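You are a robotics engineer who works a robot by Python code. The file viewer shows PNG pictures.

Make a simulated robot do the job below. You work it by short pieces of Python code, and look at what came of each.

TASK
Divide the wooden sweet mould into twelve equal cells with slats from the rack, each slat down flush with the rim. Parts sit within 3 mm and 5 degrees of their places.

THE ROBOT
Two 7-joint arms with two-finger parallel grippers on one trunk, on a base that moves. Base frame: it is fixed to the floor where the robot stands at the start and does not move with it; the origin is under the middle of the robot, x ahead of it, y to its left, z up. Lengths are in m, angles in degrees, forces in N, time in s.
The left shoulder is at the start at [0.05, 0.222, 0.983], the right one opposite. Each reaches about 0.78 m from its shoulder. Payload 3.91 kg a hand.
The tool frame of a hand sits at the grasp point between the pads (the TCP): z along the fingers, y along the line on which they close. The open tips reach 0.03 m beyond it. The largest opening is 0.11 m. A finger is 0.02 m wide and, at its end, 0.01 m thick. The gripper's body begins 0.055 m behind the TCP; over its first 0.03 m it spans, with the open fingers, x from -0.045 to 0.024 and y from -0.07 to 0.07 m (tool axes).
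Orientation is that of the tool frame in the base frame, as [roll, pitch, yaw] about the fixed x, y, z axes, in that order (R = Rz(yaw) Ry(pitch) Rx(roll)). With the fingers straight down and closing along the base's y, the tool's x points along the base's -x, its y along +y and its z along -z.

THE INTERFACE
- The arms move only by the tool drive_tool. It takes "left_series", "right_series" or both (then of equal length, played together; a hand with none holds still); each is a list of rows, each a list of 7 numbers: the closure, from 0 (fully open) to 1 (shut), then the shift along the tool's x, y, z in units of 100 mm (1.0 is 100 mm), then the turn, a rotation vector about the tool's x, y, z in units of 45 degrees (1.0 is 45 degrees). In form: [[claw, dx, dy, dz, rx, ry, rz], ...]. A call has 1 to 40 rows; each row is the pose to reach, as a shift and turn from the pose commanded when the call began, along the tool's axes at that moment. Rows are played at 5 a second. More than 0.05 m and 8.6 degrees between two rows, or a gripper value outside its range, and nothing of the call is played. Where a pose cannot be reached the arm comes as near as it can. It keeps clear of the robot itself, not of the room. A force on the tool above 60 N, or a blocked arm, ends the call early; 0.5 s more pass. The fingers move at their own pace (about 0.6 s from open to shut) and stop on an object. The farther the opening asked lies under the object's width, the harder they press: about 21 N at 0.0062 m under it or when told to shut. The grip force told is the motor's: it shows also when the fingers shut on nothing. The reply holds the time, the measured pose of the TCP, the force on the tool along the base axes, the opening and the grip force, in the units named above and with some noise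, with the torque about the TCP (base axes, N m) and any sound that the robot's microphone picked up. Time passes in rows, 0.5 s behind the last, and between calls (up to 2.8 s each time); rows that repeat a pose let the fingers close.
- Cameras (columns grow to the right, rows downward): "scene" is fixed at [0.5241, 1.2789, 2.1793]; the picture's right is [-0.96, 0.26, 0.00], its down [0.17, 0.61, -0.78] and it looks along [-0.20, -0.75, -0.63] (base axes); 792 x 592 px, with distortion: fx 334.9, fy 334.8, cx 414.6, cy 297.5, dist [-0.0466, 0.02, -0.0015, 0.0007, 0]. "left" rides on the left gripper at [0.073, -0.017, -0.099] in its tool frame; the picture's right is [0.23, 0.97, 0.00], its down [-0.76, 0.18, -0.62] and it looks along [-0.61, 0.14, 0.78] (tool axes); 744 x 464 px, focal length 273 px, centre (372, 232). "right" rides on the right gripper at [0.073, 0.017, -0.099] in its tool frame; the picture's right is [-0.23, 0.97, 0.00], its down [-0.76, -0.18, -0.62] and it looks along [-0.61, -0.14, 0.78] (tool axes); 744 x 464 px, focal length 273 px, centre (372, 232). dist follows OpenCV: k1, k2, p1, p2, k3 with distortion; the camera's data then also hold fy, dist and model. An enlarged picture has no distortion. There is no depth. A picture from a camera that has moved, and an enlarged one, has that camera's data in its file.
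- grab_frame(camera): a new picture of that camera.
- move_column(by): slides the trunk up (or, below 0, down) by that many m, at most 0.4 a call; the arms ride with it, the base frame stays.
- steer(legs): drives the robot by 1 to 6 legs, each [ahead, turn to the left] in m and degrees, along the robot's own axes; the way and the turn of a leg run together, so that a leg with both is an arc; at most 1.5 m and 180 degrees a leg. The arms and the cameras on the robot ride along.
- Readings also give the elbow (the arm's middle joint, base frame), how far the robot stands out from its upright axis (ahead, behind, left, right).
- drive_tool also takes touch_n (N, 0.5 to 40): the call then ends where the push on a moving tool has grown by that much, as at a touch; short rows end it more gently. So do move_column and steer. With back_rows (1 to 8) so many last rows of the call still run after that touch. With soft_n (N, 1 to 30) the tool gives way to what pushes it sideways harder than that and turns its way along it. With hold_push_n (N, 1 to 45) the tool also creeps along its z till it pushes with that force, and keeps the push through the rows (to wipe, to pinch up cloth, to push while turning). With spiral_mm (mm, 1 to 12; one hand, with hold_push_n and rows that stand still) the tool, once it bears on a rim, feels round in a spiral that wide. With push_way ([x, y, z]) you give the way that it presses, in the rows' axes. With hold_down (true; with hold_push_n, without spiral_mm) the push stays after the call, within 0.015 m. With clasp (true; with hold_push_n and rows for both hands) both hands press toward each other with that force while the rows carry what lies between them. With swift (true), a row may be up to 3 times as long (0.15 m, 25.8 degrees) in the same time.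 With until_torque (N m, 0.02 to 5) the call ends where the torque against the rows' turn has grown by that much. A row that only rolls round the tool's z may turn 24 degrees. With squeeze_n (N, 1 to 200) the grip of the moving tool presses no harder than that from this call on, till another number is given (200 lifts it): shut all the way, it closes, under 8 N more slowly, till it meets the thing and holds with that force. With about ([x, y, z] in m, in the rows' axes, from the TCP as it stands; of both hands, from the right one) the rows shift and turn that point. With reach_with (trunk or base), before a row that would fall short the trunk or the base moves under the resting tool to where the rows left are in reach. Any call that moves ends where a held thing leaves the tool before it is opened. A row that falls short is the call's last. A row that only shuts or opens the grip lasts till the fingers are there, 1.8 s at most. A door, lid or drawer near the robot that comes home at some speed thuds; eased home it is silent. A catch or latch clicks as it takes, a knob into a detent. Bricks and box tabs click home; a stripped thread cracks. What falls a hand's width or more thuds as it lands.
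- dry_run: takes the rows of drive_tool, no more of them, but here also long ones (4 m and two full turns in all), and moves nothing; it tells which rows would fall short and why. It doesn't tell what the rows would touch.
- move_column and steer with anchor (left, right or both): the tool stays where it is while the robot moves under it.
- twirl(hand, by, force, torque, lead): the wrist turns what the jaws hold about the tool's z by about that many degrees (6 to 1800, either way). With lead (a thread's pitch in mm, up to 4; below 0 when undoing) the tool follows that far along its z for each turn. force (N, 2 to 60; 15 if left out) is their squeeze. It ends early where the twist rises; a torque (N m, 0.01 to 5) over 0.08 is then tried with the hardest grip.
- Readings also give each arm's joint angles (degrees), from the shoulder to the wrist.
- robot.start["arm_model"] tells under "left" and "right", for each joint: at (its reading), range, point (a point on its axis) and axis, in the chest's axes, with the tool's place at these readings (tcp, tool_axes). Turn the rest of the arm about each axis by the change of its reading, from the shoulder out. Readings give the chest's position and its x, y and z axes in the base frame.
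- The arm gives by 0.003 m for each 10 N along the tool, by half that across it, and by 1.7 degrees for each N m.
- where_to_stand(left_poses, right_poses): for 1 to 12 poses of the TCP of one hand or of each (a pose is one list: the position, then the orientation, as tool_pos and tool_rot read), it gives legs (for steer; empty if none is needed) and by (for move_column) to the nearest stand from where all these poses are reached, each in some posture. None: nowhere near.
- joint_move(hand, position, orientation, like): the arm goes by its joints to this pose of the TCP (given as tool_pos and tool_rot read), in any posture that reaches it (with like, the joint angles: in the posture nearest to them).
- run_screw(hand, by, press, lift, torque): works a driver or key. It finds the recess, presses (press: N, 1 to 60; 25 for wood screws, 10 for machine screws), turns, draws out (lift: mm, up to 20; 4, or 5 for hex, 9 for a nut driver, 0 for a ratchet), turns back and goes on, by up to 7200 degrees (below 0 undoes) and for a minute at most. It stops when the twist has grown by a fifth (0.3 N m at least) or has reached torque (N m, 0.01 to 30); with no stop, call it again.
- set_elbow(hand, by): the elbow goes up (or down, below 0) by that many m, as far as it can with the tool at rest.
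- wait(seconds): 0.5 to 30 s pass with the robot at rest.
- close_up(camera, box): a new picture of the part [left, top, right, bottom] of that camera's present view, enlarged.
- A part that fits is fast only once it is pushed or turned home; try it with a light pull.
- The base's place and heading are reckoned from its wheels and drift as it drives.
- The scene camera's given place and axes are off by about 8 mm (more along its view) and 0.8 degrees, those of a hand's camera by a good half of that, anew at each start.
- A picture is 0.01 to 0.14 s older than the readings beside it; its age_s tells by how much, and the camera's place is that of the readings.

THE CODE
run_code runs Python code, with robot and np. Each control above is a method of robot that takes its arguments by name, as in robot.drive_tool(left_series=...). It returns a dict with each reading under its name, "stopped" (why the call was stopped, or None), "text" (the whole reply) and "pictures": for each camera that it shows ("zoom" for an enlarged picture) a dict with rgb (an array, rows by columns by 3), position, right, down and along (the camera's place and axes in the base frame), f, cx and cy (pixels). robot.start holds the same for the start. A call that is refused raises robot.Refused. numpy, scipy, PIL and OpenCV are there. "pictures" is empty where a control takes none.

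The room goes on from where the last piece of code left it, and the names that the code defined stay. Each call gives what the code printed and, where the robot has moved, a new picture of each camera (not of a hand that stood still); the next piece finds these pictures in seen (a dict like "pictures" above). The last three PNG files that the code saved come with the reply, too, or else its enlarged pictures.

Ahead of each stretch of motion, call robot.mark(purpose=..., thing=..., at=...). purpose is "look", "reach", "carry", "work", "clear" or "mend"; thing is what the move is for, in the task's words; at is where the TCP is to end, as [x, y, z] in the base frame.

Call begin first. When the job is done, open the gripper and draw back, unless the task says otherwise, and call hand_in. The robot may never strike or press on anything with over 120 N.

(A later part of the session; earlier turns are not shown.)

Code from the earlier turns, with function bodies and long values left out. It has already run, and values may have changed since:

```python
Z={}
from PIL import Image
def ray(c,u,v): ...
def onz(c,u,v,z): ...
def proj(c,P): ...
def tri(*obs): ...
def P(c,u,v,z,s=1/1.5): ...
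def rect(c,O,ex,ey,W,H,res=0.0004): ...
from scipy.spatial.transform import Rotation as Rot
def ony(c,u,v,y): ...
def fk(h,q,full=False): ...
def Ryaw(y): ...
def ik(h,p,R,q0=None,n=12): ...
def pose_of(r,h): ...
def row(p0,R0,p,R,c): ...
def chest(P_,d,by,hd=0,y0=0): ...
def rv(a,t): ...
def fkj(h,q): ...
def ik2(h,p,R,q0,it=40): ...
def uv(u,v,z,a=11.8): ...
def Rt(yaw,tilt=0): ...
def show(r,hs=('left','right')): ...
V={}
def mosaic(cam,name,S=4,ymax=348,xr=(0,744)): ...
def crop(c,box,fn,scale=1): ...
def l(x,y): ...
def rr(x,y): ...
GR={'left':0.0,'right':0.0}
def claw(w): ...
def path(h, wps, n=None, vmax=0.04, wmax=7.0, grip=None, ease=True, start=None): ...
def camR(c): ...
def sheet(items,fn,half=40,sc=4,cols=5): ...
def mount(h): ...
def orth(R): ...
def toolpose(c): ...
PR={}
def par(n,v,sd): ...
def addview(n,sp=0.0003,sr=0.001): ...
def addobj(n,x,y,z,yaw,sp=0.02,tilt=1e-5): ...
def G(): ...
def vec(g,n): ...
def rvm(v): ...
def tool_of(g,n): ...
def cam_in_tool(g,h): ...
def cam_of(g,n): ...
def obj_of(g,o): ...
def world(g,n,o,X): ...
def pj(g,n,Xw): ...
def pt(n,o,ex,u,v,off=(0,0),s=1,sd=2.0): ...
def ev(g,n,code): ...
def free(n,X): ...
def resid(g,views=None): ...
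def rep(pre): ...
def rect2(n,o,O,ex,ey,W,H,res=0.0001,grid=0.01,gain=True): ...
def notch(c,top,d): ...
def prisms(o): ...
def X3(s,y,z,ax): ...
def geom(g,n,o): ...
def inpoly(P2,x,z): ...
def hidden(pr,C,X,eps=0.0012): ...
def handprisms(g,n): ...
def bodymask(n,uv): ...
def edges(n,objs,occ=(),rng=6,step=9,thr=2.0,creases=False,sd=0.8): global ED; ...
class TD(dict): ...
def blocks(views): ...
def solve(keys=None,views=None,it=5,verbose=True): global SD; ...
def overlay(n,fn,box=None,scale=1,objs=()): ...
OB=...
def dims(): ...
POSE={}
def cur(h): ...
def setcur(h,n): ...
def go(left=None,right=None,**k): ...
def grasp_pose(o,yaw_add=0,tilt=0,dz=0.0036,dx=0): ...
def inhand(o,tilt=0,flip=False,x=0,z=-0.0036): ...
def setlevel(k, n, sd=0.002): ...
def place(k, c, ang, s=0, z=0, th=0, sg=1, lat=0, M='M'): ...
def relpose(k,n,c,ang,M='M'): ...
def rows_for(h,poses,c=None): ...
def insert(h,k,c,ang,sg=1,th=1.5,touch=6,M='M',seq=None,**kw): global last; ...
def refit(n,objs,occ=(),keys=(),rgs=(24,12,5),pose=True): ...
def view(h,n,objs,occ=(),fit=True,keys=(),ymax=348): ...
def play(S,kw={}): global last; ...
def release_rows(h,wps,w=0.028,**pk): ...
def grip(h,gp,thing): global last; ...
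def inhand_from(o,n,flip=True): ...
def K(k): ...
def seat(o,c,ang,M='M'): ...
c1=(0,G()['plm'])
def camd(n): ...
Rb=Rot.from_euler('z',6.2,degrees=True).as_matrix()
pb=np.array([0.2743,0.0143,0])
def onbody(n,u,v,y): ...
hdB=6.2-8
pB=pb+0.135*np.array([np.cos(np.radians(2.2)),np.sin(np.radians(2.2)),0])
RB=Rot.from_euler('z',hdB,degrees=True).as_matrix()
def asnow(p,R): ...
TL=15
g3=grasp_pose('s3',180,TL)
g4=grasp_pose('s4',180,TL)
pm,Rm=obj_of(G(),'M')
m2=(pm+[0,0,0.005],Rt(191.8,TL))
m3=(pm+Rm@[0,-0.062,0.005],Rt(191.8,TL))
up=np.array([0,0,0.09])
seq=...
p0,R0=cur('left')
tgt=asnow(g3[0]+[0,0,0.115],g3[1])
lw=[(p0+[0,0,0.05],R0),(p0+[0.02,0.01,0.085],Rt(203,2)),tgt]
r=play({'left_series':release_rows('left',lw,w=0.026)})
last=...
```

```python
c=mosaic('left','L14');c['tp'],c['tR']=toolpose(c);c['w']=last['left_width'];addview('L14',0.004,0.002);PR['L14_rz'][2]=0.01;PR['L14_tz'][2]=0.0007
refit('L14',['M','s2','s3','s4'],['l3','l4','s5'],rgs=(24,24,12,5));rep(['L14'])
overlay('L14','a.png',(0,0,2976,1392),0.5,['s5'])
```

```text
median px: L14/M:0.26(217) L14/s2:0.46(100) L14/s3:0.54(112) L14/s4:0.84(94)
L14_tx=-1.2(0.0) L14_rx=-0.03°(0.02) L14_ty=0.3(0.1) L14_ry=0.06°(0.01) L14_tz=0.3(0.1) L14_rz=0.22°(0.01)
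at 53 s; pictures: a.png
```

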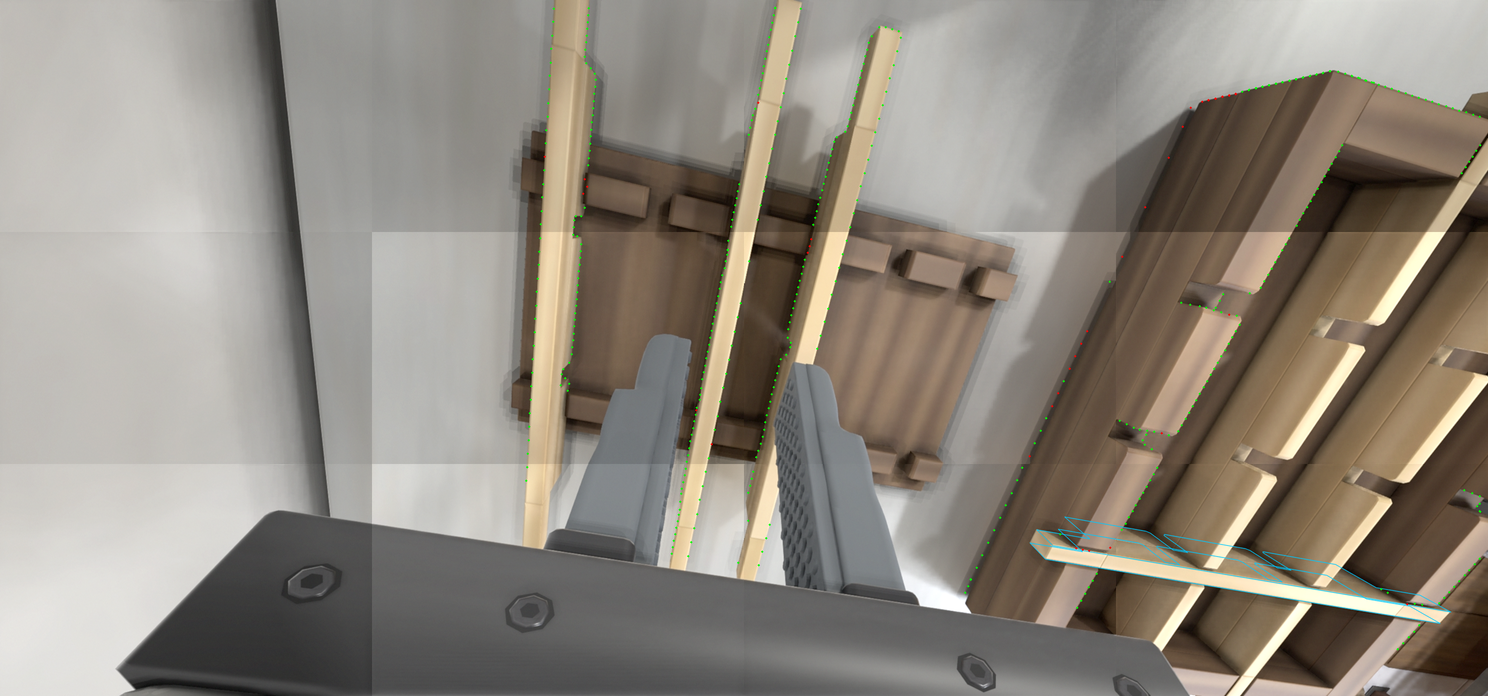

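```python
g=G();pB1,RB1=tool_of(g,'L14');Rz=rvm(np.array([0,0,g['L14_rz']]));tB=np.r_[(pB1-Rz@V['L14']['tp'])[:2],0]
_toolpose=toolpose
def toolpose(c):
    p,R=_toolpose(c);return Rz@p+tB,Rz@R
setcur('left','L14');OB['L14']=['M','s2','s3','s4']
Image.fromarray(rect2('L14','T',[g['xf'],-0.04,-0.02],[0,1,0],[0,0,1],0.08,0.055)).save('a.png')
```

```text
at 53 s; pictures: a.png
```

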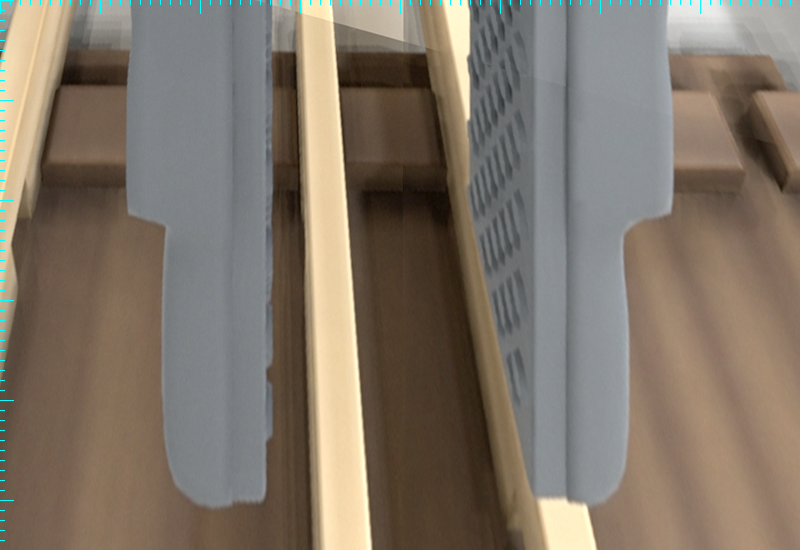

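```python
g3=grasp_pose('s3',180,TL,dz=0.0056,dx=0.005)
robot.mark(purpose='reach',thing='second short slat',at=g3[0].tolist())
go(left=[(g3[0]+[0,0,0.05],g3[1]),g3],gl=claw(0.022),vmax=0.02,kw=dict())
view('left','L15',['s2','s3','s4','M'],['l3','s5'])
overlay('L15','a.png',(0,0,2976,1392),0.5)
```

```text
t 55.1 stopped: None base [0.4083, 0.0161, -2.4] chest [0.4082, 0.0179, 1.0541]
left [0.9558, 0.2648, 0.8485] [-180.0, -14.8, -78.8] F [0.0, 0.7, 0.7] T [-0.03, 0.02, -0.03] w 0.0224 0.0 q [105.1, 45.3, -119.3, 76.2, -62.5, 65.9, -54.4] el [0.6907, 0.4308, 1.1025]
median px: L15/s2:0.69(75) L15/s3:0.44(110) L15/s4:0.75(103) L15/M:0.55(49)
L15_tx=-0.9(0.0) L15_rx=0.01°(0.04) L15_ty=0.7(0.0) L15_ry=-0.04°(0.01) L15_tz=-0.0(0.0) L15_rz=0.01°(0.01)
 tool [0.9551 0.2654 0.8488] [-179.99  -14.84  -78.49]  vs aimed mm [ 0.45 -0.3   1.4 ] deg [ 0.16  0.02 -0.26]
at 55 s; pictures: scene, left, a.png
```

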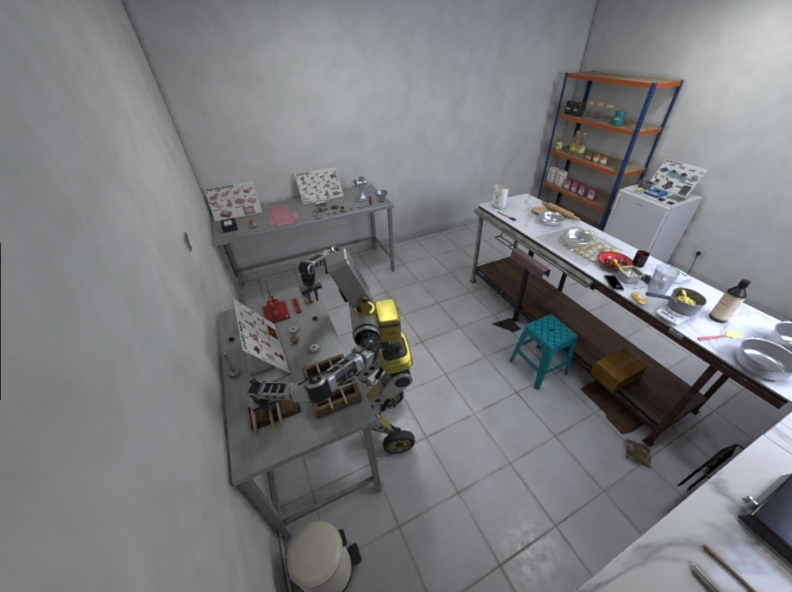

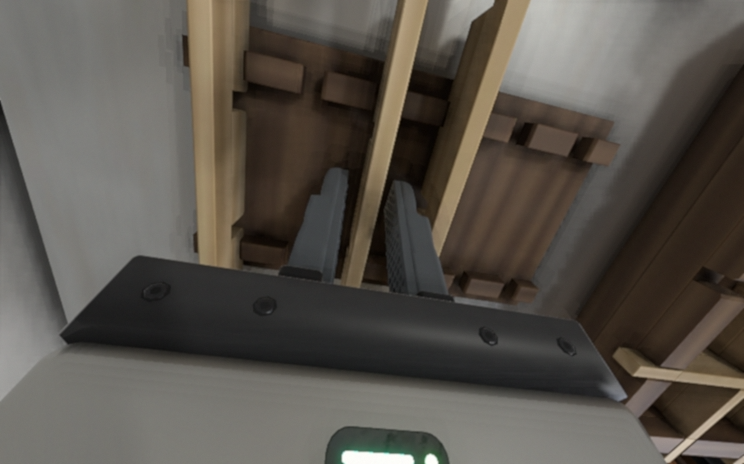

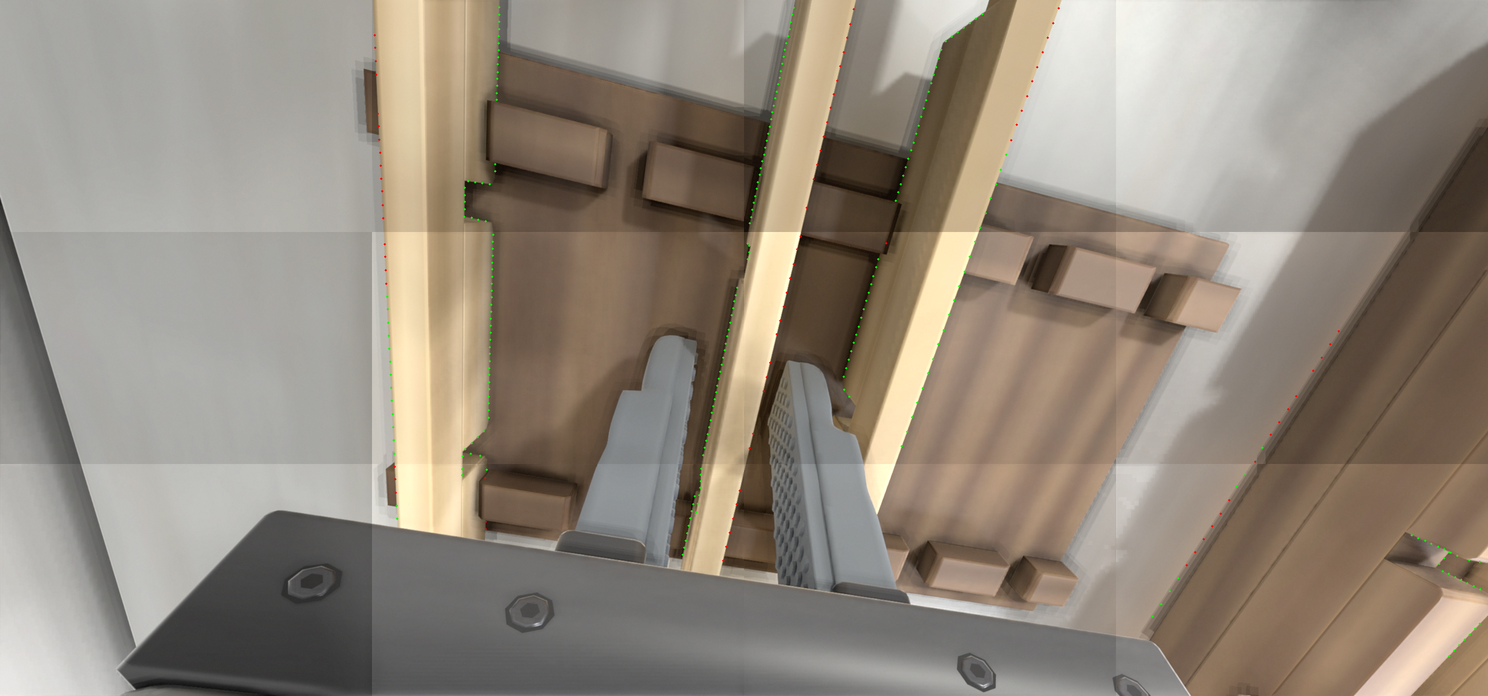

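```python
grip('left',g3,'second short slat')
view('left','L16',['s2','s4','M'],['l3','s5','s3'])
k=inhand_from('s3','L16');PR[k+'_z'][2]=0.0003;refit('L16',[k],keys=K(k),rgs=(8,4),pose=False);rep([k])
assert 0.006<last['left_width']<0.009
c2=(0,0)
hv=place('@s3',c2,180,s=-0.0015,z=0.036+0.010,th=2.0)
p0,R0=cur('left')
robot.mark(purpose='carry',thing='second short slat',at=hv[0].tolist())
go(left=[(p0+[0,0,0.07],R0),(p0+[-0.03,0,0.092],Rt(274,TL)),(hv[0]+[0.008,0.002,0.025],Rt(195,TL)),hv])
view('left','L17',['M'],['l3','l4','s5','@s3'])
refit('L17',['l3','l4','s5','@s3'],['M'],keys=K('l3')+K('l4')+K('s5')+K('@s3'),rgs=(10,5),pose=False);rep(['l3','l4','s5','@s3']);relpose('@s3','L17',c2,180)
overlay('L17','a.png',(0,0,2976,1392),0.5)
```

```text
t 56.5 stopped: None base [0.4083, 0.0161, -2.4] chest [0.4091, 0.0186, 1.0546]
left [0.9553, 0.2663, 0.8466] [179.9, -15.4, -78.1] F [0.1, 0.4, 0.2] T [0.0, -0.01, 0.0] w 0.0075 20.4 q [105.5, 45.3, -120.7, 76.4, -61.3, 64.7, -54.5] el [0.6893, 0.4311, 1.1024]
median px: L16/s2:0.54(76) L16/s4:0.62(91) L16/M:0.48(40)
L16_tx=-1.1(0.0) L16_rx=-0.03°(0.04) L16_ty=1.9(0.0) L16_ry=-0.06°(0.01) L16_tz=1.0(0.0) L16_rz=-0.09°(0.01)
 tool [0.9541 0.2658 0.8465] [179.85 -15.32 -77.95]  vs aimed mm [-0.55  0.09 -0.93] deg [-0.34  0.07  0.24]
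before closing-in: a mm [ 3.7861  0.5141 -5.879 ] deg [ 0.1316 15.3198 -0.2593]
median px: L16/s2:0.54(76) L16/s4:0.62(91) L16/M:0.48(40) L16/@s3:0.26(73)
@s3_x=3.9(0.1) @s3_y=-0.1(0.1) @s3_z=-5.8(0.3) @s3_a=-0.22°(0.06) @s3_rx=0.26°(0.09) @s3_ry=15.30°(0.08)
t 60.7 stopped: None base [0.4083, 0.0161, -2.4] chest [0.4093, 0.018, 1.058]
left [0.6765, 0.2017, 0.9103] [179.6, -13.4, -167.9] F [0.5, -0.5, -0.3] T [0.0, -0.02, -0.01] w 0.0075 21.0 q [119.0, 60.0, -112.4, 136.2, -64.4, 83.5, -94.9] el [0.6247, 0.4795, 1.1284]
median px: L17/M:0.12(209)
L17_tx=-0.4(0.0) L17_rx=0.04°(0.02) L17_ty=0.7(0.1) L17_ry=-0.04°(0.02) L17_tz=-0.1(0.0) L17_rz=-0.03°(0.01)
 tool [0.6743 0.2021 0.91  ] [ 179.55  -13.39 -167.75]  vs aimed mm [-0.02  0.22 -1.64] deg [0.11 0.11 0.15]
median px: L17/M:0.12(209) L17/l3:0.42(135) L17/l4:0.40(200) L17/s5:0.21(83) L17/@s3:0.21(72)
l3_x=701.4(0.0) l3_y=207.7(0.1) l3_z=857.8(0.1) l3_a=-78.15°(0.02) l3_rx=-0.07°(0.11) l3_ry=0.08°(0.03)
l4_x=637.2(0.0) l4_y=194.3(0.0) l4_z=857.8(0.0) l4_a=101.65°(0.01) l4_rx=0.31°(0.07) l4_ry=-0.05°(0.03)
s5_x=656.9(0.3) s5_y=261.9(0.2) s5_z=858.0(0.6) s5_a=191.64°(0.10) s5_rx=0.08°(0.16) s5_ry=0.02°(0.22)
@s3_x=4.0(0.1) @s3_y=-0.1(0.1) @s3_z=-5.8(0.3) @s3_a=-0.19°(0.06) @s3_rx=0.31°(0.09) @s3_ry=15.30°(0.08)
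 slat vs seat mm (along,across,up) [-0.15 -0.22 47.42] deg [-0.09  1.91  0.18]
at 61 s; pictures: scene, left, a.png
```

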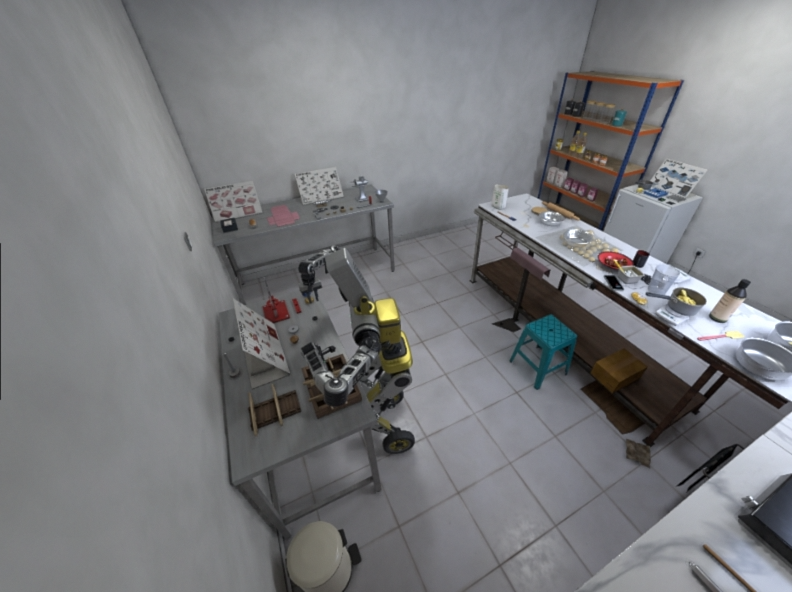

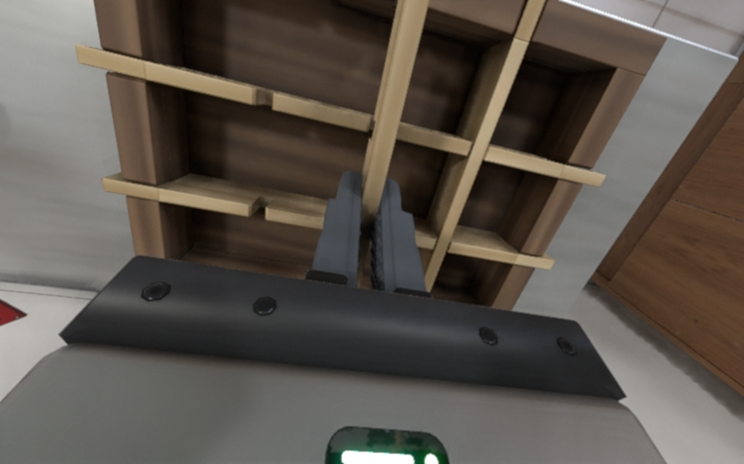

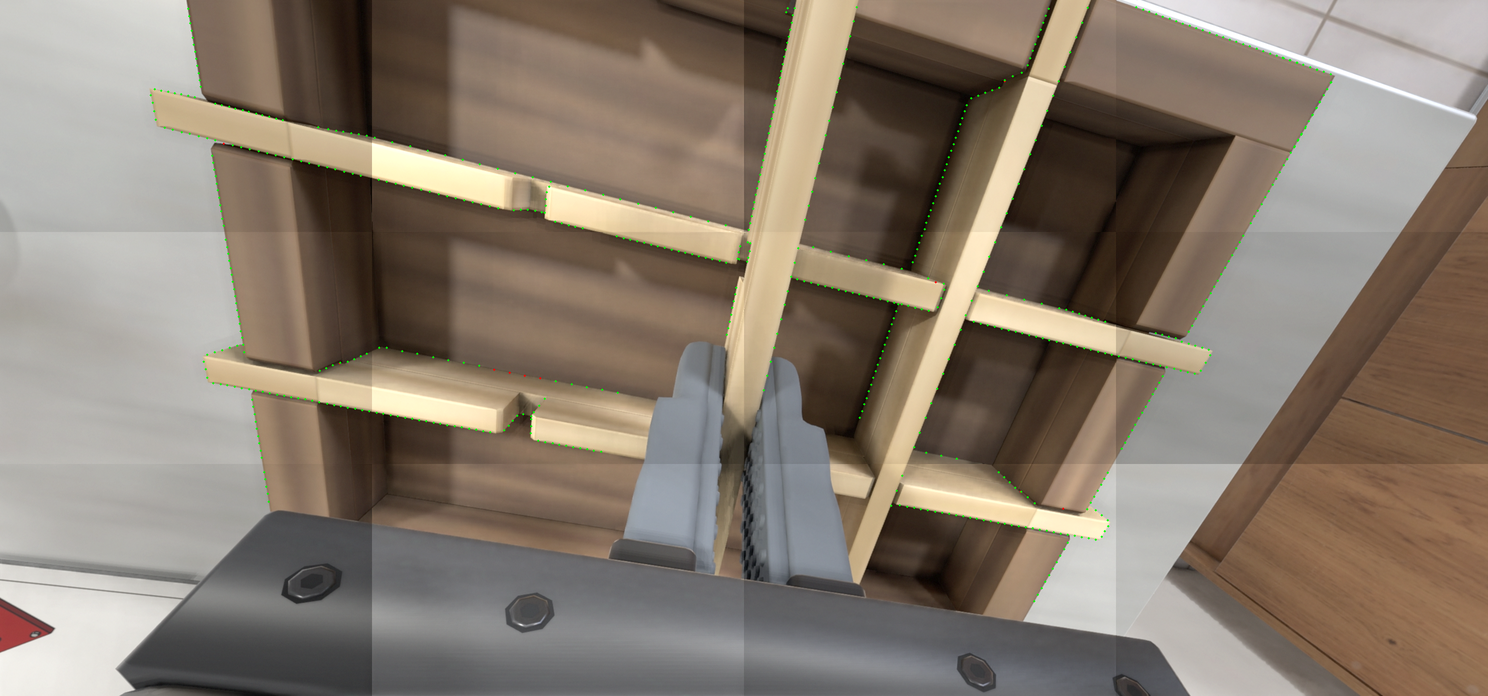

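```python
insert('left','@s3',c2,180,th=2.0)
view('left','L18',['M','l3','l4','s5'],['@s3']);relpose('@s3','L18',c2,180)
overlay('L18','a.png',(0,0,2976,1392),0.5)
r=robot.close_up(camera='scene',box=[290,345,375,425]);Image.fromarray(r['pictures']['zoom']['rgb']).save('b.png')
```

```text
t 64.7 stopped: None base [0.4084, 0.0161, -2.4] chest [0.4092, 0.0184, 1.0549]
left [0.6762, 0.2008, 0.8619] [179.7, -15.1, -168.1] F [0.7, -0.5, 1.5] T [-0.01, 0.04, -0.04] w 0.0075 20.8 q [113.4, 58.9, -118.1, 135.4, -71.5, 77.6, -96.2] el [0.637, 0.4778, 1.1128]
[]
median px: L18/M:0.37(134) L18/l3:1.05(117) L18/l4:0.74(232) L18/s5:0.76(102)
L18_tx=0.3(0.0) L18_rx=0.11°(0.01) L18_ty=0.7(0.0) L18_ry=-0.09°(0.02) L18_tz=0.6(0.0) L18_rz=-0.05°(0.00)
 tool [0.6748 0.2019 0.862 ] [ 179.63  -15.12 -167.94]  vs aimed mm [0.49 0.04 1.16] deg [ 0.03 -0.17  0.01]
 slat vs seat mm (along,across,up) [-0.51  0.06 -0.36] deg [0.   0.18 0.01]
at 65 s; pictures: scene, left, a.png, b.png
```

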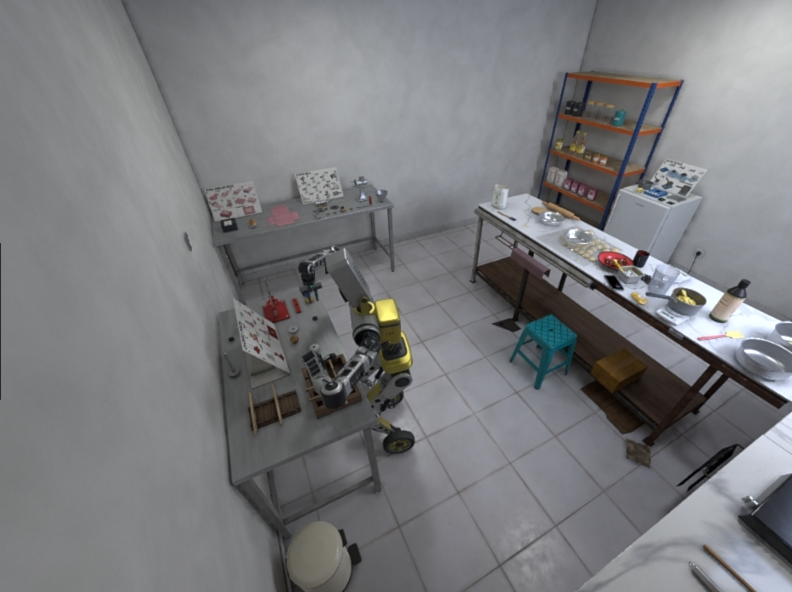

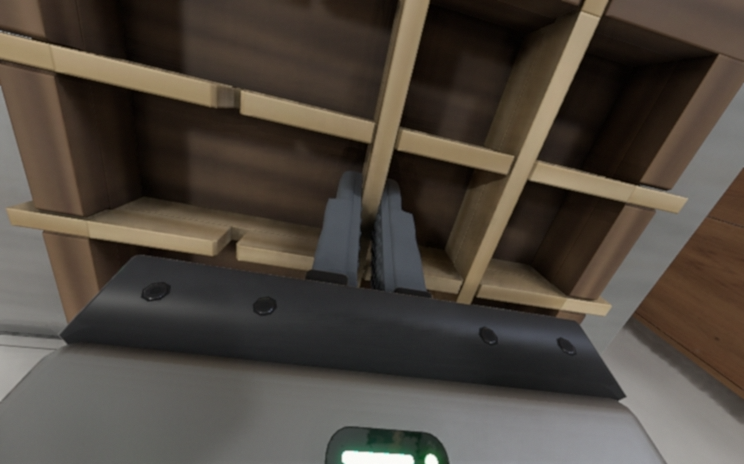

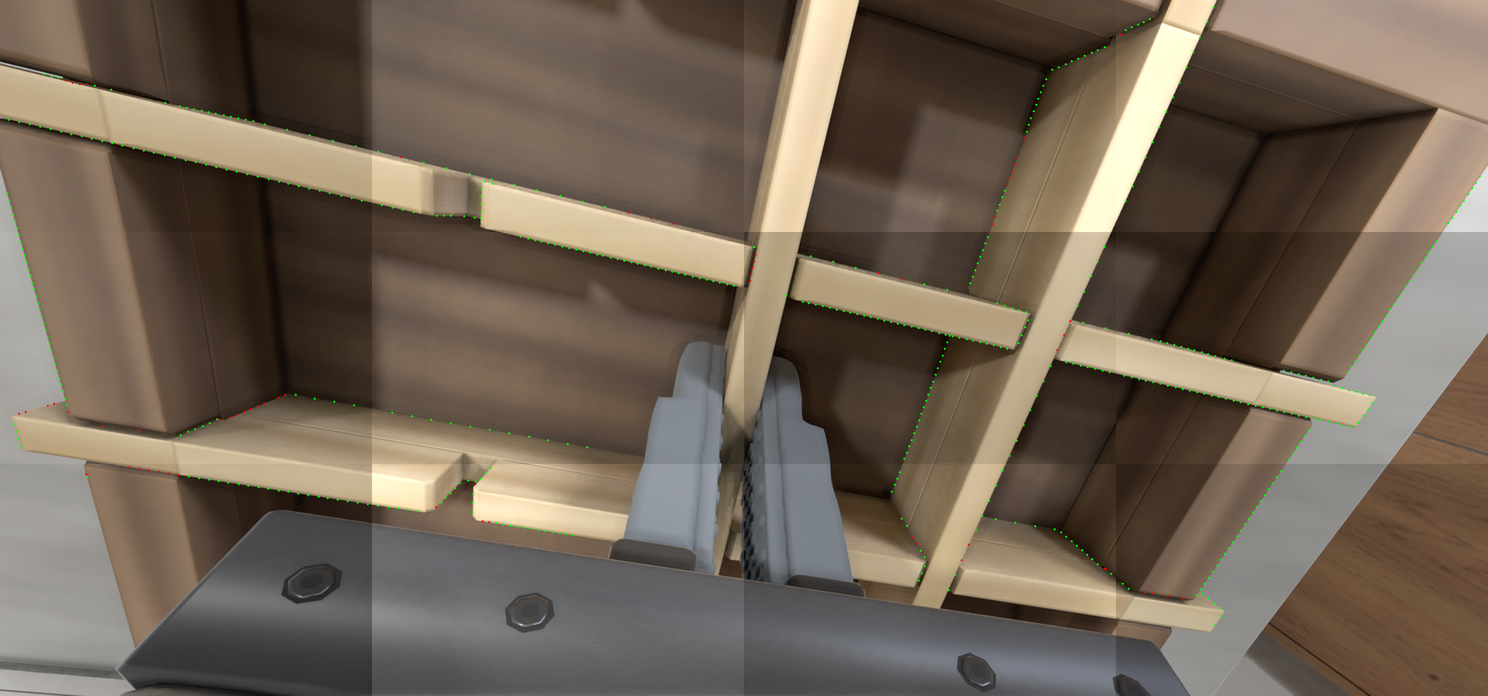

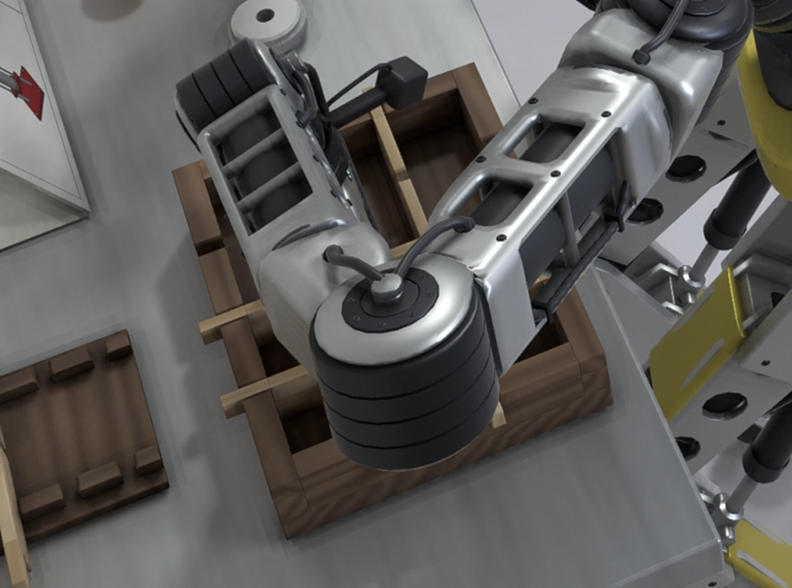

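```python
seat('s6',c2,180)
g4=grasp_pose('s4',180,TL,dz=0.0056,dx=0.005)
p0,R0=cur('left')
lw=[(p0+[0,0,0.05],R0),(p0+[0.03,0.006,0.075],Rt(200,TL)),(g4[0]+[-0.02,-0.004,0.085],Rt(279,TL)),(g4[0]+[0,0,0.06],g4[1])]
rows=release_rows('left',lw,w=0.028)
fin=[(g4[0]+[0,0,z],g4[1]) for z in (0.045,0.028,0.014,0.005,0)]
rows+= [row(p0,R0,p,R,GR['left']) for p,R in fin]
robot.mark(purpose='reach',thing='third short slat',at=g4[0].tolist())
r=play({'left_series':rows})
if r:
    POSE['left']=g4
    view('left','L19',['s2','s4','M'],['l3','s5','s6'])
    overlay('L19','a.png',(0,0,2976,1392),0.5)
```

```text
t 70.4 stopped: None base [0.4083, 0.0161, -2.4] chest [0.4098, 0.018, 1.0543]
left [1.0252, 0.2795, 0.847] [180.0, -15.2, -78.6] F [0.1, -0.7, 0.4] T [-0.01, 0.02, -0.05] w 0.0287 0.0 q [97.8, 31.6, -117.2, 45.0, -54.1, 73.2, -70.2] el [0.7343, 0.3685, 1.0821]
median px: L19/s2:0.48(119) L19/s4:0.37(110) L19/M:1.07(33)
L19_tx=0.1(0.0) L19_rx=0.08°(0.04) L19_ty=0.1(0.1) L19_ry=-0.18°(0.02) L19_tz=0.8(0.1) L19_rz=0.02°(0.02)
 tool [1.0246 0.28   0.8487] [-179.83  -15.09  -78.43]  vs aimed mm [-0.35 -0.4   1.11] deg [-0.06 -0.18 -0.12]
at 70 s; pictures: scene, left, a.png
```

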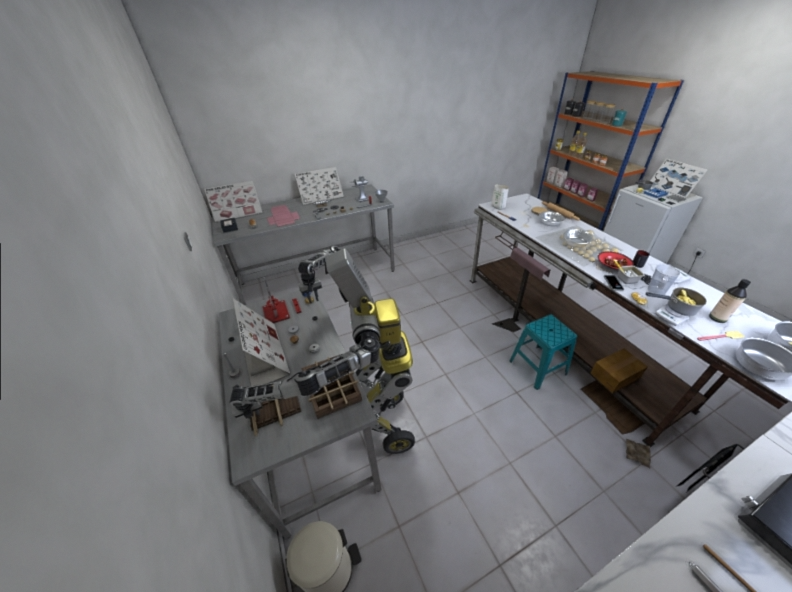

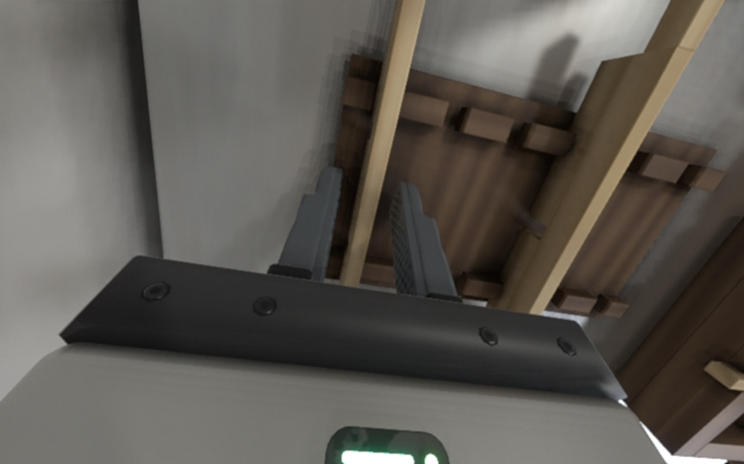

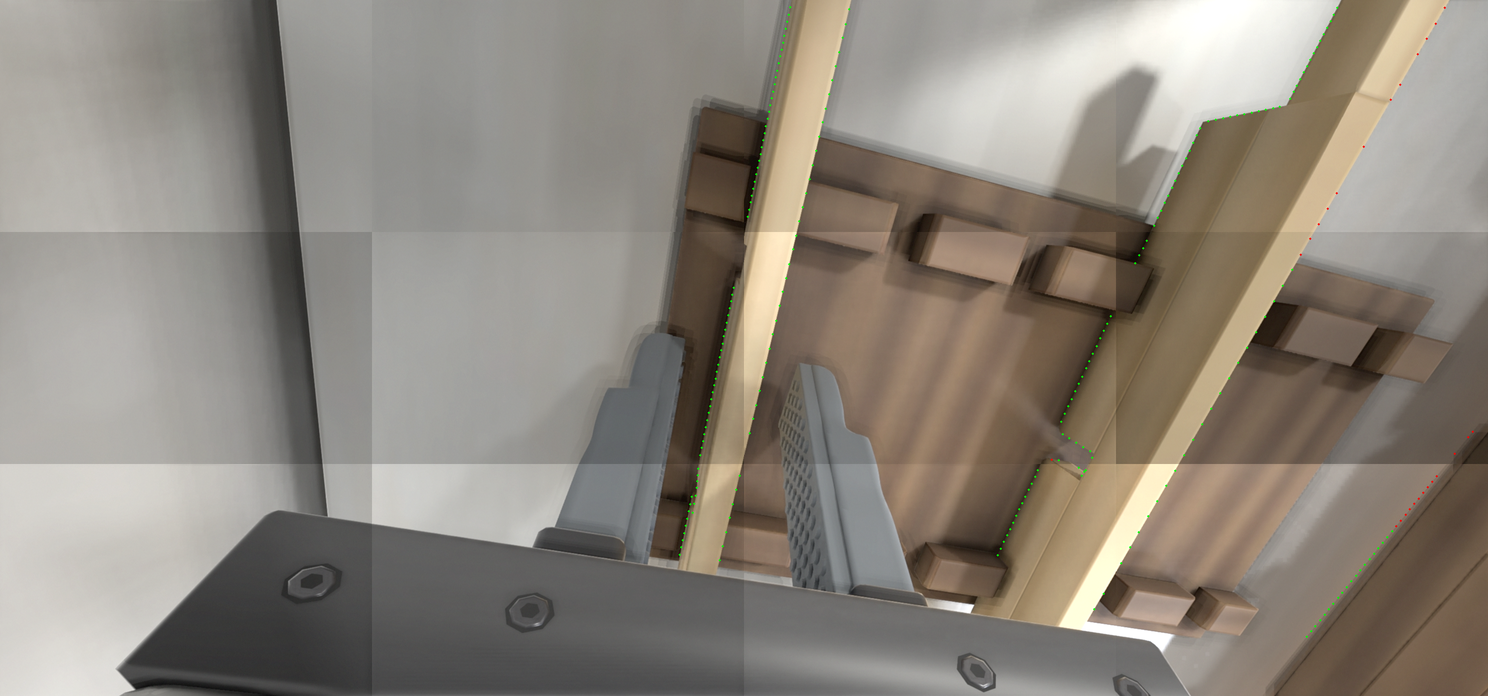

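```python
grip('left',g4,'third short slat')
view('left','L20',['s2','M'],['l3','s5','s6','s4'])
k=inhand_from('s4','L20');PR[k+'_z'][2]=0.0003;refit('L20',[k],keys=K(k),rgs=(8,4),pose=False);rep([k])
assert 0.006<last['left_width']<0.009
c3=(0,-G()['plm'])
hv=place('@s4',c3,180,s=-0.0015,z=0.036+0.010,th=2.0)
p0,R0=cur('left')
robot.mark(purpose='carry',thing='third short slat',at=hv[0].tolist())
go(left=[(p0+[0,0,0.065],R0),(p0+[-0.05,-0.005,0.092],Rt(274,TL)),(hv[0]+[0.012,0.004,0.025],Rt(195,TL)),hv])
view('left','L21',['M'],['l3','l4','s5','s6','@s4'])
refit('L21',['l3','l4','s5','s6','@s4'],['M'],keys=K('l3')+K('l4')+K('s5')+K('s6')+K('@s4'),rgs=(10,5),pose=False);rep(['l3','l4','s5','s6','@s4']);relpose('@s4','L21',c3,180)
overlay('L21','a.png',(0,0,2976,1392),0.5)
```

```text
t 71.4 stopped: None base [0.4083, 0.0161, -2.4] chest [0.4099, 0.018, 1.0543]
left [1.0256, 0.2797, 0.8467] [180.0, -15.3, -78.6] F [0.1, 0.2, -0.1] T [-0.02, 0.04, -0.01] w 0.0075 21.2 q [97.5, 31.6, -117.2, 44.8, -54.1, 73.0, -70.3] el [0.7326, 0.3692, 1.0803]
median px: L20/s2:0.40(121) L20/M:0.88(32)
L20_tx=-0.3(0.1) L20_rx=0.03°(0.04) L20_ty=1.2(0.1) L20_ry=-0.17°(0.03) L20_tz=1.6(0.1) L20_rz=0.00°(0.04)
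 tool [1.0244 0.2803 0.8465] [-179.86  -15.14  -78.36]  vs aimed mm [-0.52 -0.13 -1.1 ] deg [-0.11 -0.16 -0.05]
before closing-in: a mm [ 3.6275  0.5293 -5.643 ] deg [ 0.3982 15.1437  0.0017]
median px: L20/s2:0.40(121) L20/M:0.88(32) L20/@s4:0.25(72)
@s4_x=3.5(0.1) @s4_y=-0.1(0.1) @s4_z=-5.5(0.3) @s4_a=-0.01°(0.06) @s4_rx=0.30°(0.09) @s4_ry=15.15°(0.08)
t 75.7 stopped: None base [0.4083, 0.0161, -2.4] chest [0.4088, 0.0187, 1.0532]
left [0.689, 0.14, 0.9133] [179.2, -13.3, -168.2] F [-0.5, 0.1, -0.8] T [-0.04, 0.0, 0.02] w 0.0075 21.1 q [117.7, 44.7, -109.6, 130.0, -60.9, 78.2, -88.6] el [0.6781, 0.4251, 1.1543]
median px: L21/M:0.31(239)
L21_tx=-1.4(0.0) L21_rx=0.25°(0.03) L21_ty=1.1(0.1) L21_ry=-0.01°(0.03) L21_tz=0.3(0.1) L21_rz=-0.07°(0.01)
 tool [0.6878 0.1405 0.9126] [ 179.09  -13.28 -168.17]  vs aimed mm [ 1.34 -0.63  1.13] deg [ 0.55  0.25 -0.16]
median px: L21/M:0.31(239) L21/l3:0.44(114) L21/l4:0.34(171) L21/s5:0.38(107) L21/s6:0.18(82) L21/@s4:0.21(72)
l3_x=701.2(0.0) l3_y=207.7(0.1) l3_z=857.6(0.1) l3_a=-78.24°(0.02) l3_rx=-0.03°(0.12) l3_ry=0.20°(0.05)
l4_x=637.1(0.0) l4_y=194.9(0.1) l4_z=857.9(0.1) l4_a=101.63°(0.01) l4_rx=0.26°(0.08) l4_ry=0.15°(0.04)
s5_x=656.5(0.1) s5_y=261.8(0.1) s5_z=857.7(0.1) s5_a=191.30°(0.09) s5_rx=-0.39°(0.14) s5_ry=0.38°(0.12)
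s6_x=669.4(0.3) s6_y=201.0(0.2) s6_z=857.8(0.6) s6_a=191.77°(0.10) s6_rx=-0.05°(0.16) s6_ry=0.09°(0.22)
@s4_x=3.5(0.1) @s4_y=-0.1(0.1) @s4_z=-5.5(0.3) @s4_a=-0.06°(0.06) @s4_rx=0.32°(0.09) @s4_ry=15.14°(0.08)
 slat vs seat mm (along,across,up) [-1.34  0.82 50.25] deg [-0.56  1.86 -0.22]
at 76 s; pictures: scene, left, a.png
```

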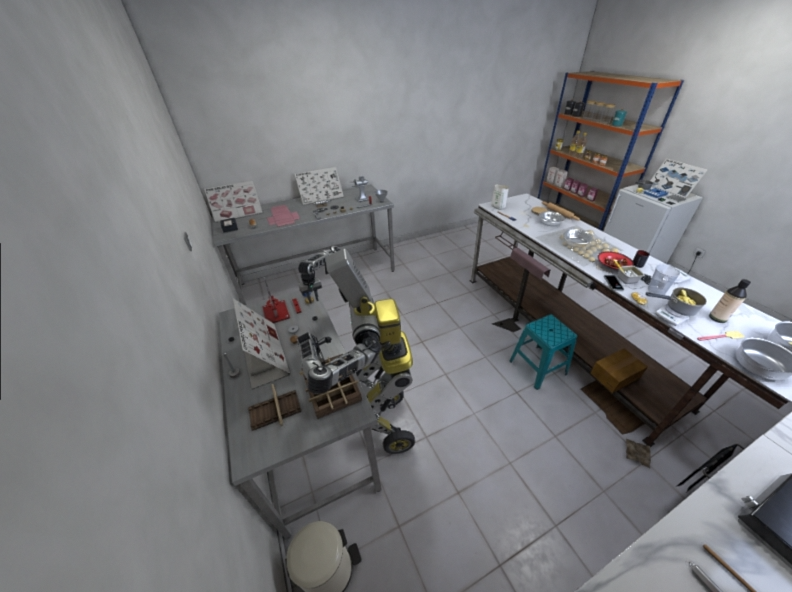

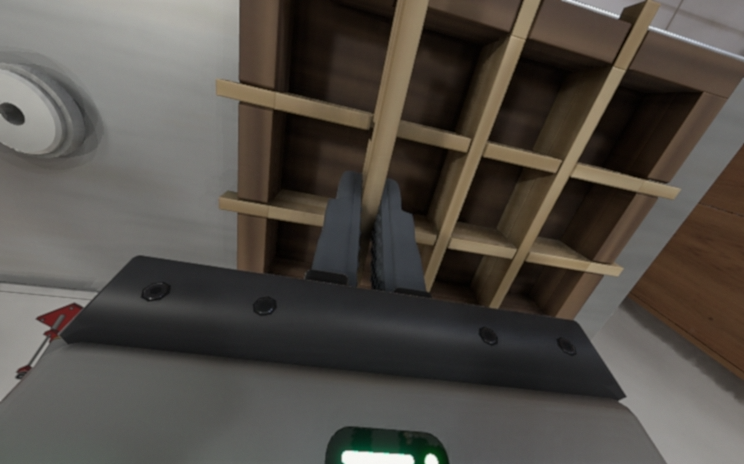

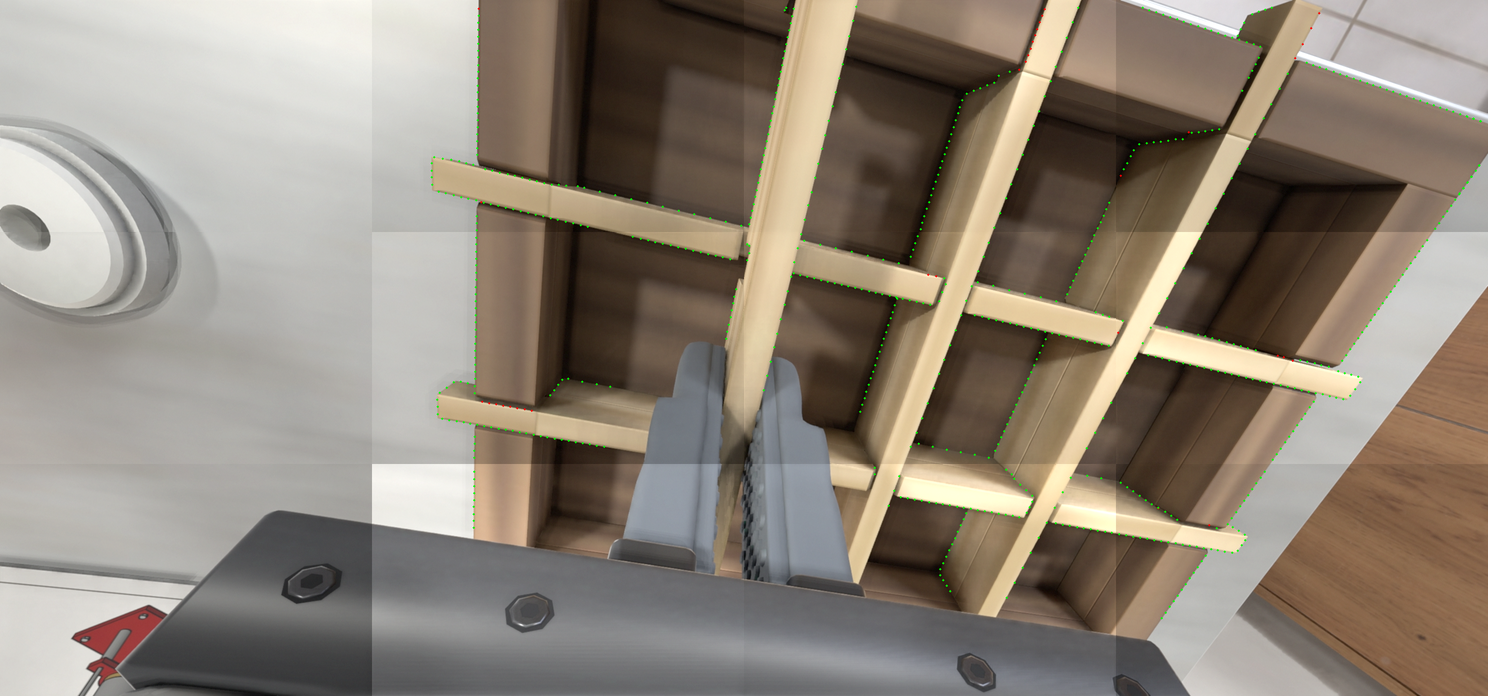

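```python
insert('left','@s4',c3,180,th=2.0)
view('left','L22',['M','l3','l4','s5','s6'],['@s4']);relpose('@s4','L22',c3,180)
overlay('L22','a.png',(0,0,2976,1392),0.5)
```

```text
t 79.5 stopped: None base [0.4083, 0.0161, -2.4] chest [0.4085, 0.0187, 1.0533]
left [0.687, 0.1407, 0.8625] [-179.9, -15.2, -168.5] F [-1.2, 0.1, 3.4] T [0.06, -0.09, 0.02] w 0.0075 21.2 q [111.2, 44.2, -114.8, 130.3, -68.5, 72.1, -89.0] el [0.6919, 0.4235, 1.1265]
[]
median px: L22/M:0.75(125) L22/l3:0.69(81) L22/l4:0.38(197) L22/s5:1.10(102) L22/s6:0.70(102)
L22_tx=0.0(0.0) L22_rx=0.15°(0.01) L22_ty=2.4(0.0) L22_ry=-0.05°(0.02) L22_tz=-1.1(0.0) L22_rz=-0.11°(0.01)
 tool [0.686  0.1412 0.8615] [ 179.98  -15.2  -168.28]  vs aimed mm [-0.4   0.08  0.81] deg [-0.32 -0.01 -0.11]
 slat vs seat mm (along,across,up) [ 0.38 -0.14 -0.69] deg [ 0.31 -0.06 -0.11]
at 80 s; pictures: scene, left, a.png
```

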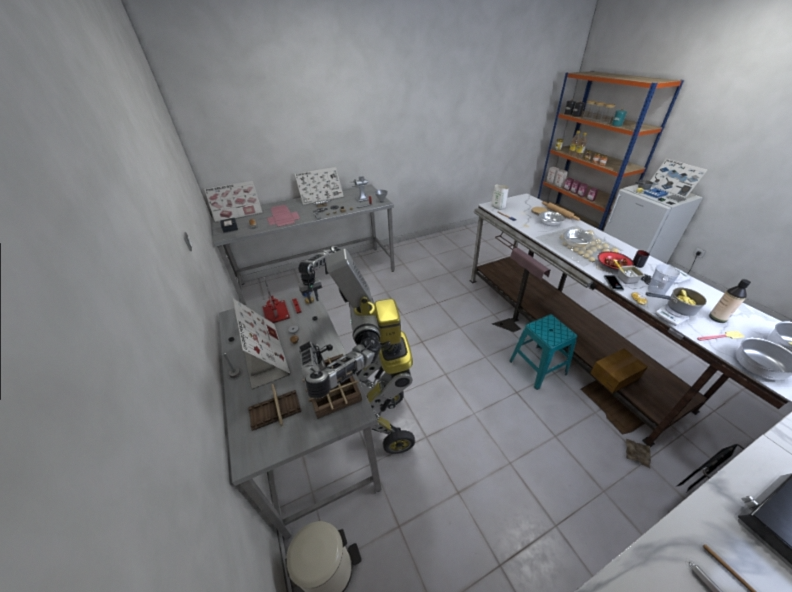

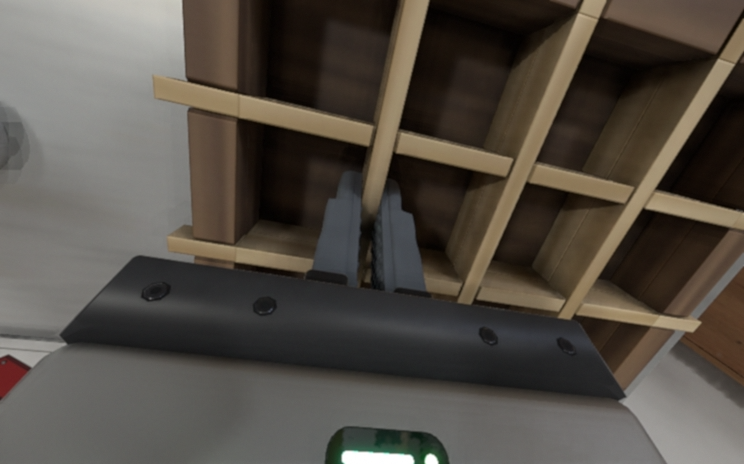

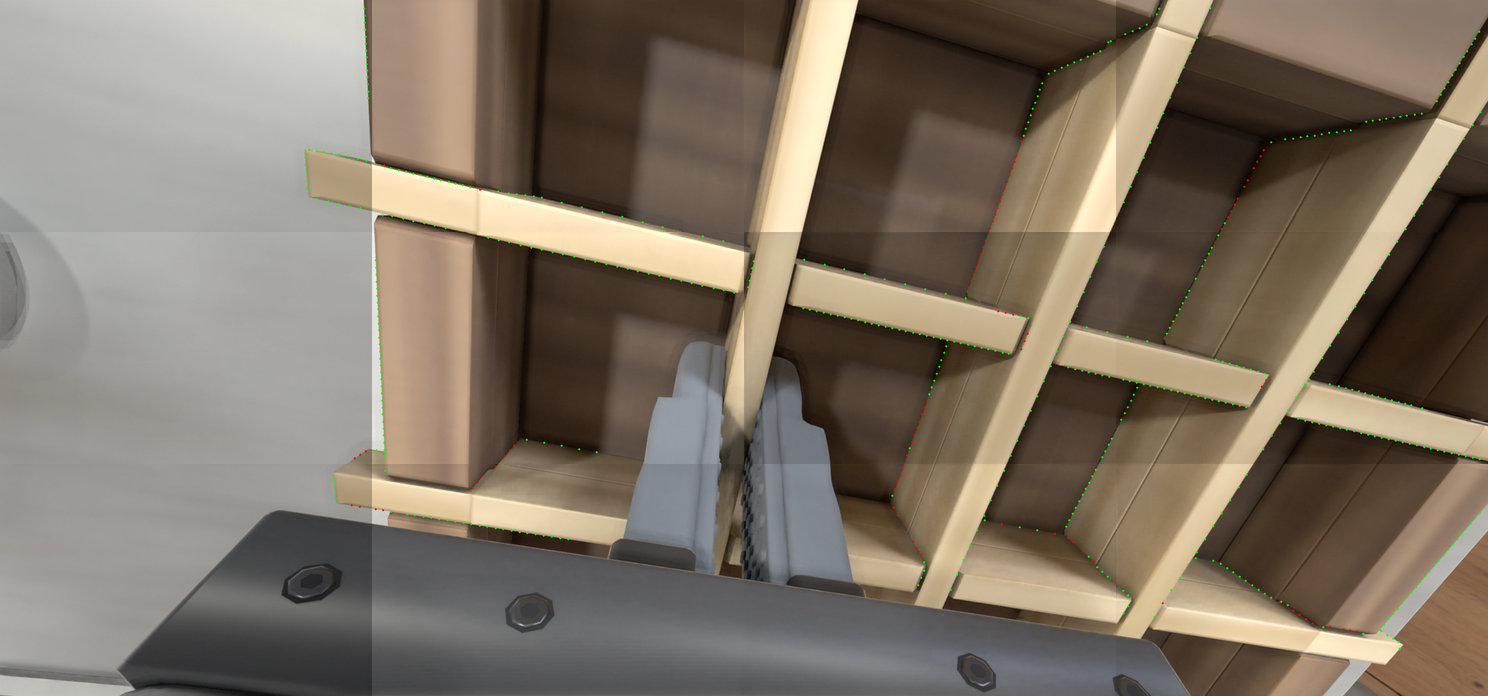

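```python
seat('s7',c3,180)
p0,R0=cur('left')
lw=[(p0+[0,0,0.06],R0),(np.array([0.685,0.195,1.03]),Rt(191.8,TL))]
rows=release_rows('left',lw,w=0.028)
for i,r_ in enumerate(rows):
    if i>=5: r_[0]=float(max(0,GR['left']*(1-(i-4)/3)))
robot.mark(purpose='clear',thing='mould with its slats',at=lw[-1][0].tolist())
r=play({'left_series':rows});GR['left']=rows[-1][0];POSE['left']=lw[-1]
SL_=['l3','l4','s5','s6','s7']
view('left','L23',['M'],SL_)
for o in SL_:
    for a,s_ in (('x',.003),('y',.003),('z',.003),('rx',.03),('ry',.03),('a',.03)): PR[o+'_'+a][2]=s_
refit('L23',SL_,['M'],keys=sum([K(o) for o in SL_],[]),rgs=(14,8,5),pose=False)
g=G();pm,Rm=obj_of(g,'M')
for o in SL_:
    p,R=obj_of(g,o);L_=g['LL'] if o[0]=='l' else g['SL']
    print(o,'centre mm',(Rm.T@(p-pm)*1000).round(1),'end heights',[round((p+s*L_*R[:,0]-pm)[2]*1000,1) for s in (1,-1)],'yaw',round(np.degrees(g[o+'_a']-g['M_a']),1),'lean',round(np.degrees(g[o+'_rx']),1))
crop(V['L23'],(500,0,2500,1200),'a.png',0.7)
r=robot.close_up(camera='scene',box=[235,335,385,455]);Image.fromarray(r['pictures']['zoom']['rgb']).save('b.png')
r=robot.close_up(camera='scene',box=[205,275,385,410]);Image.fromarray(r['pictures']['zoom']['rgb']).save('c.png')
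```

```text
t 81.8 stopped: None base [0.4083, 0.0161, -2.4] chest [0.4087, 0.0187, 1.053]
left [0.687, 0.1959, 1.03] [-179.9, -14.9, -168.0] F [1.1, -0.3, -1.5] T [-0.01, 0.0, 0.04] w 0.11 0.1 q [130.9, 55.7, -101.5, 123.4, -43.8, 98.5, -96.7] el [0.6194, 0.4685, 1.1693]
median px: L23/M:0.20(216)
L23_tx=-0.1(0.1) L23_rx=0.07°(0.03) L23_ty=0.9(0.1) L23_ry=0.03°(0.04) L23_tz=-0.6(0.1) L23_rz=-0.06°(0.02)
 tool [0.6856 0.1961 1.029 ] [ 179.9   -14.89 -167.83]  vs aimed mm [ 0.57  1.08 -0.97] deg [ 0.11 -0.09  0.35]
median px: L23/M:0.20(216) L23/l3:0.20(102) L23/l4:1.14(158) L23/s5:0.19(88) L23/s6:0.19(88) L23/s7:0.23(90)
l3 centre mm [32.8  0.3  0.8] end heights [np.float64(0.0), np.float64(1.5)] yaw -90.1 lean -0.3
l4 centre mm [-32.6   0.4   0.1] end heights [np.float64(-0.3), np.float64(0.5)] yaw 89.9 lean 1.0
s5 centre mm [-0.2 62.4 -0.6] end heights [np.float64(-2.2), np.float64(1.0)] yaw 179.7 lean 0.3
s6 centre mm [ 0.1  0.2 -0.4] end heights [np.float64(-0.9), np.float64(0.1)] yaw 180.0 lean 0.3
s7 centre mm [ -0.9 -62.1  -0.1] end heights [np.float64(-0.5), np.float64(0.4)] yaw 180.0 lean -0.3
at 82 s; pictures: scene, left, a.png, b.png, c.png
```

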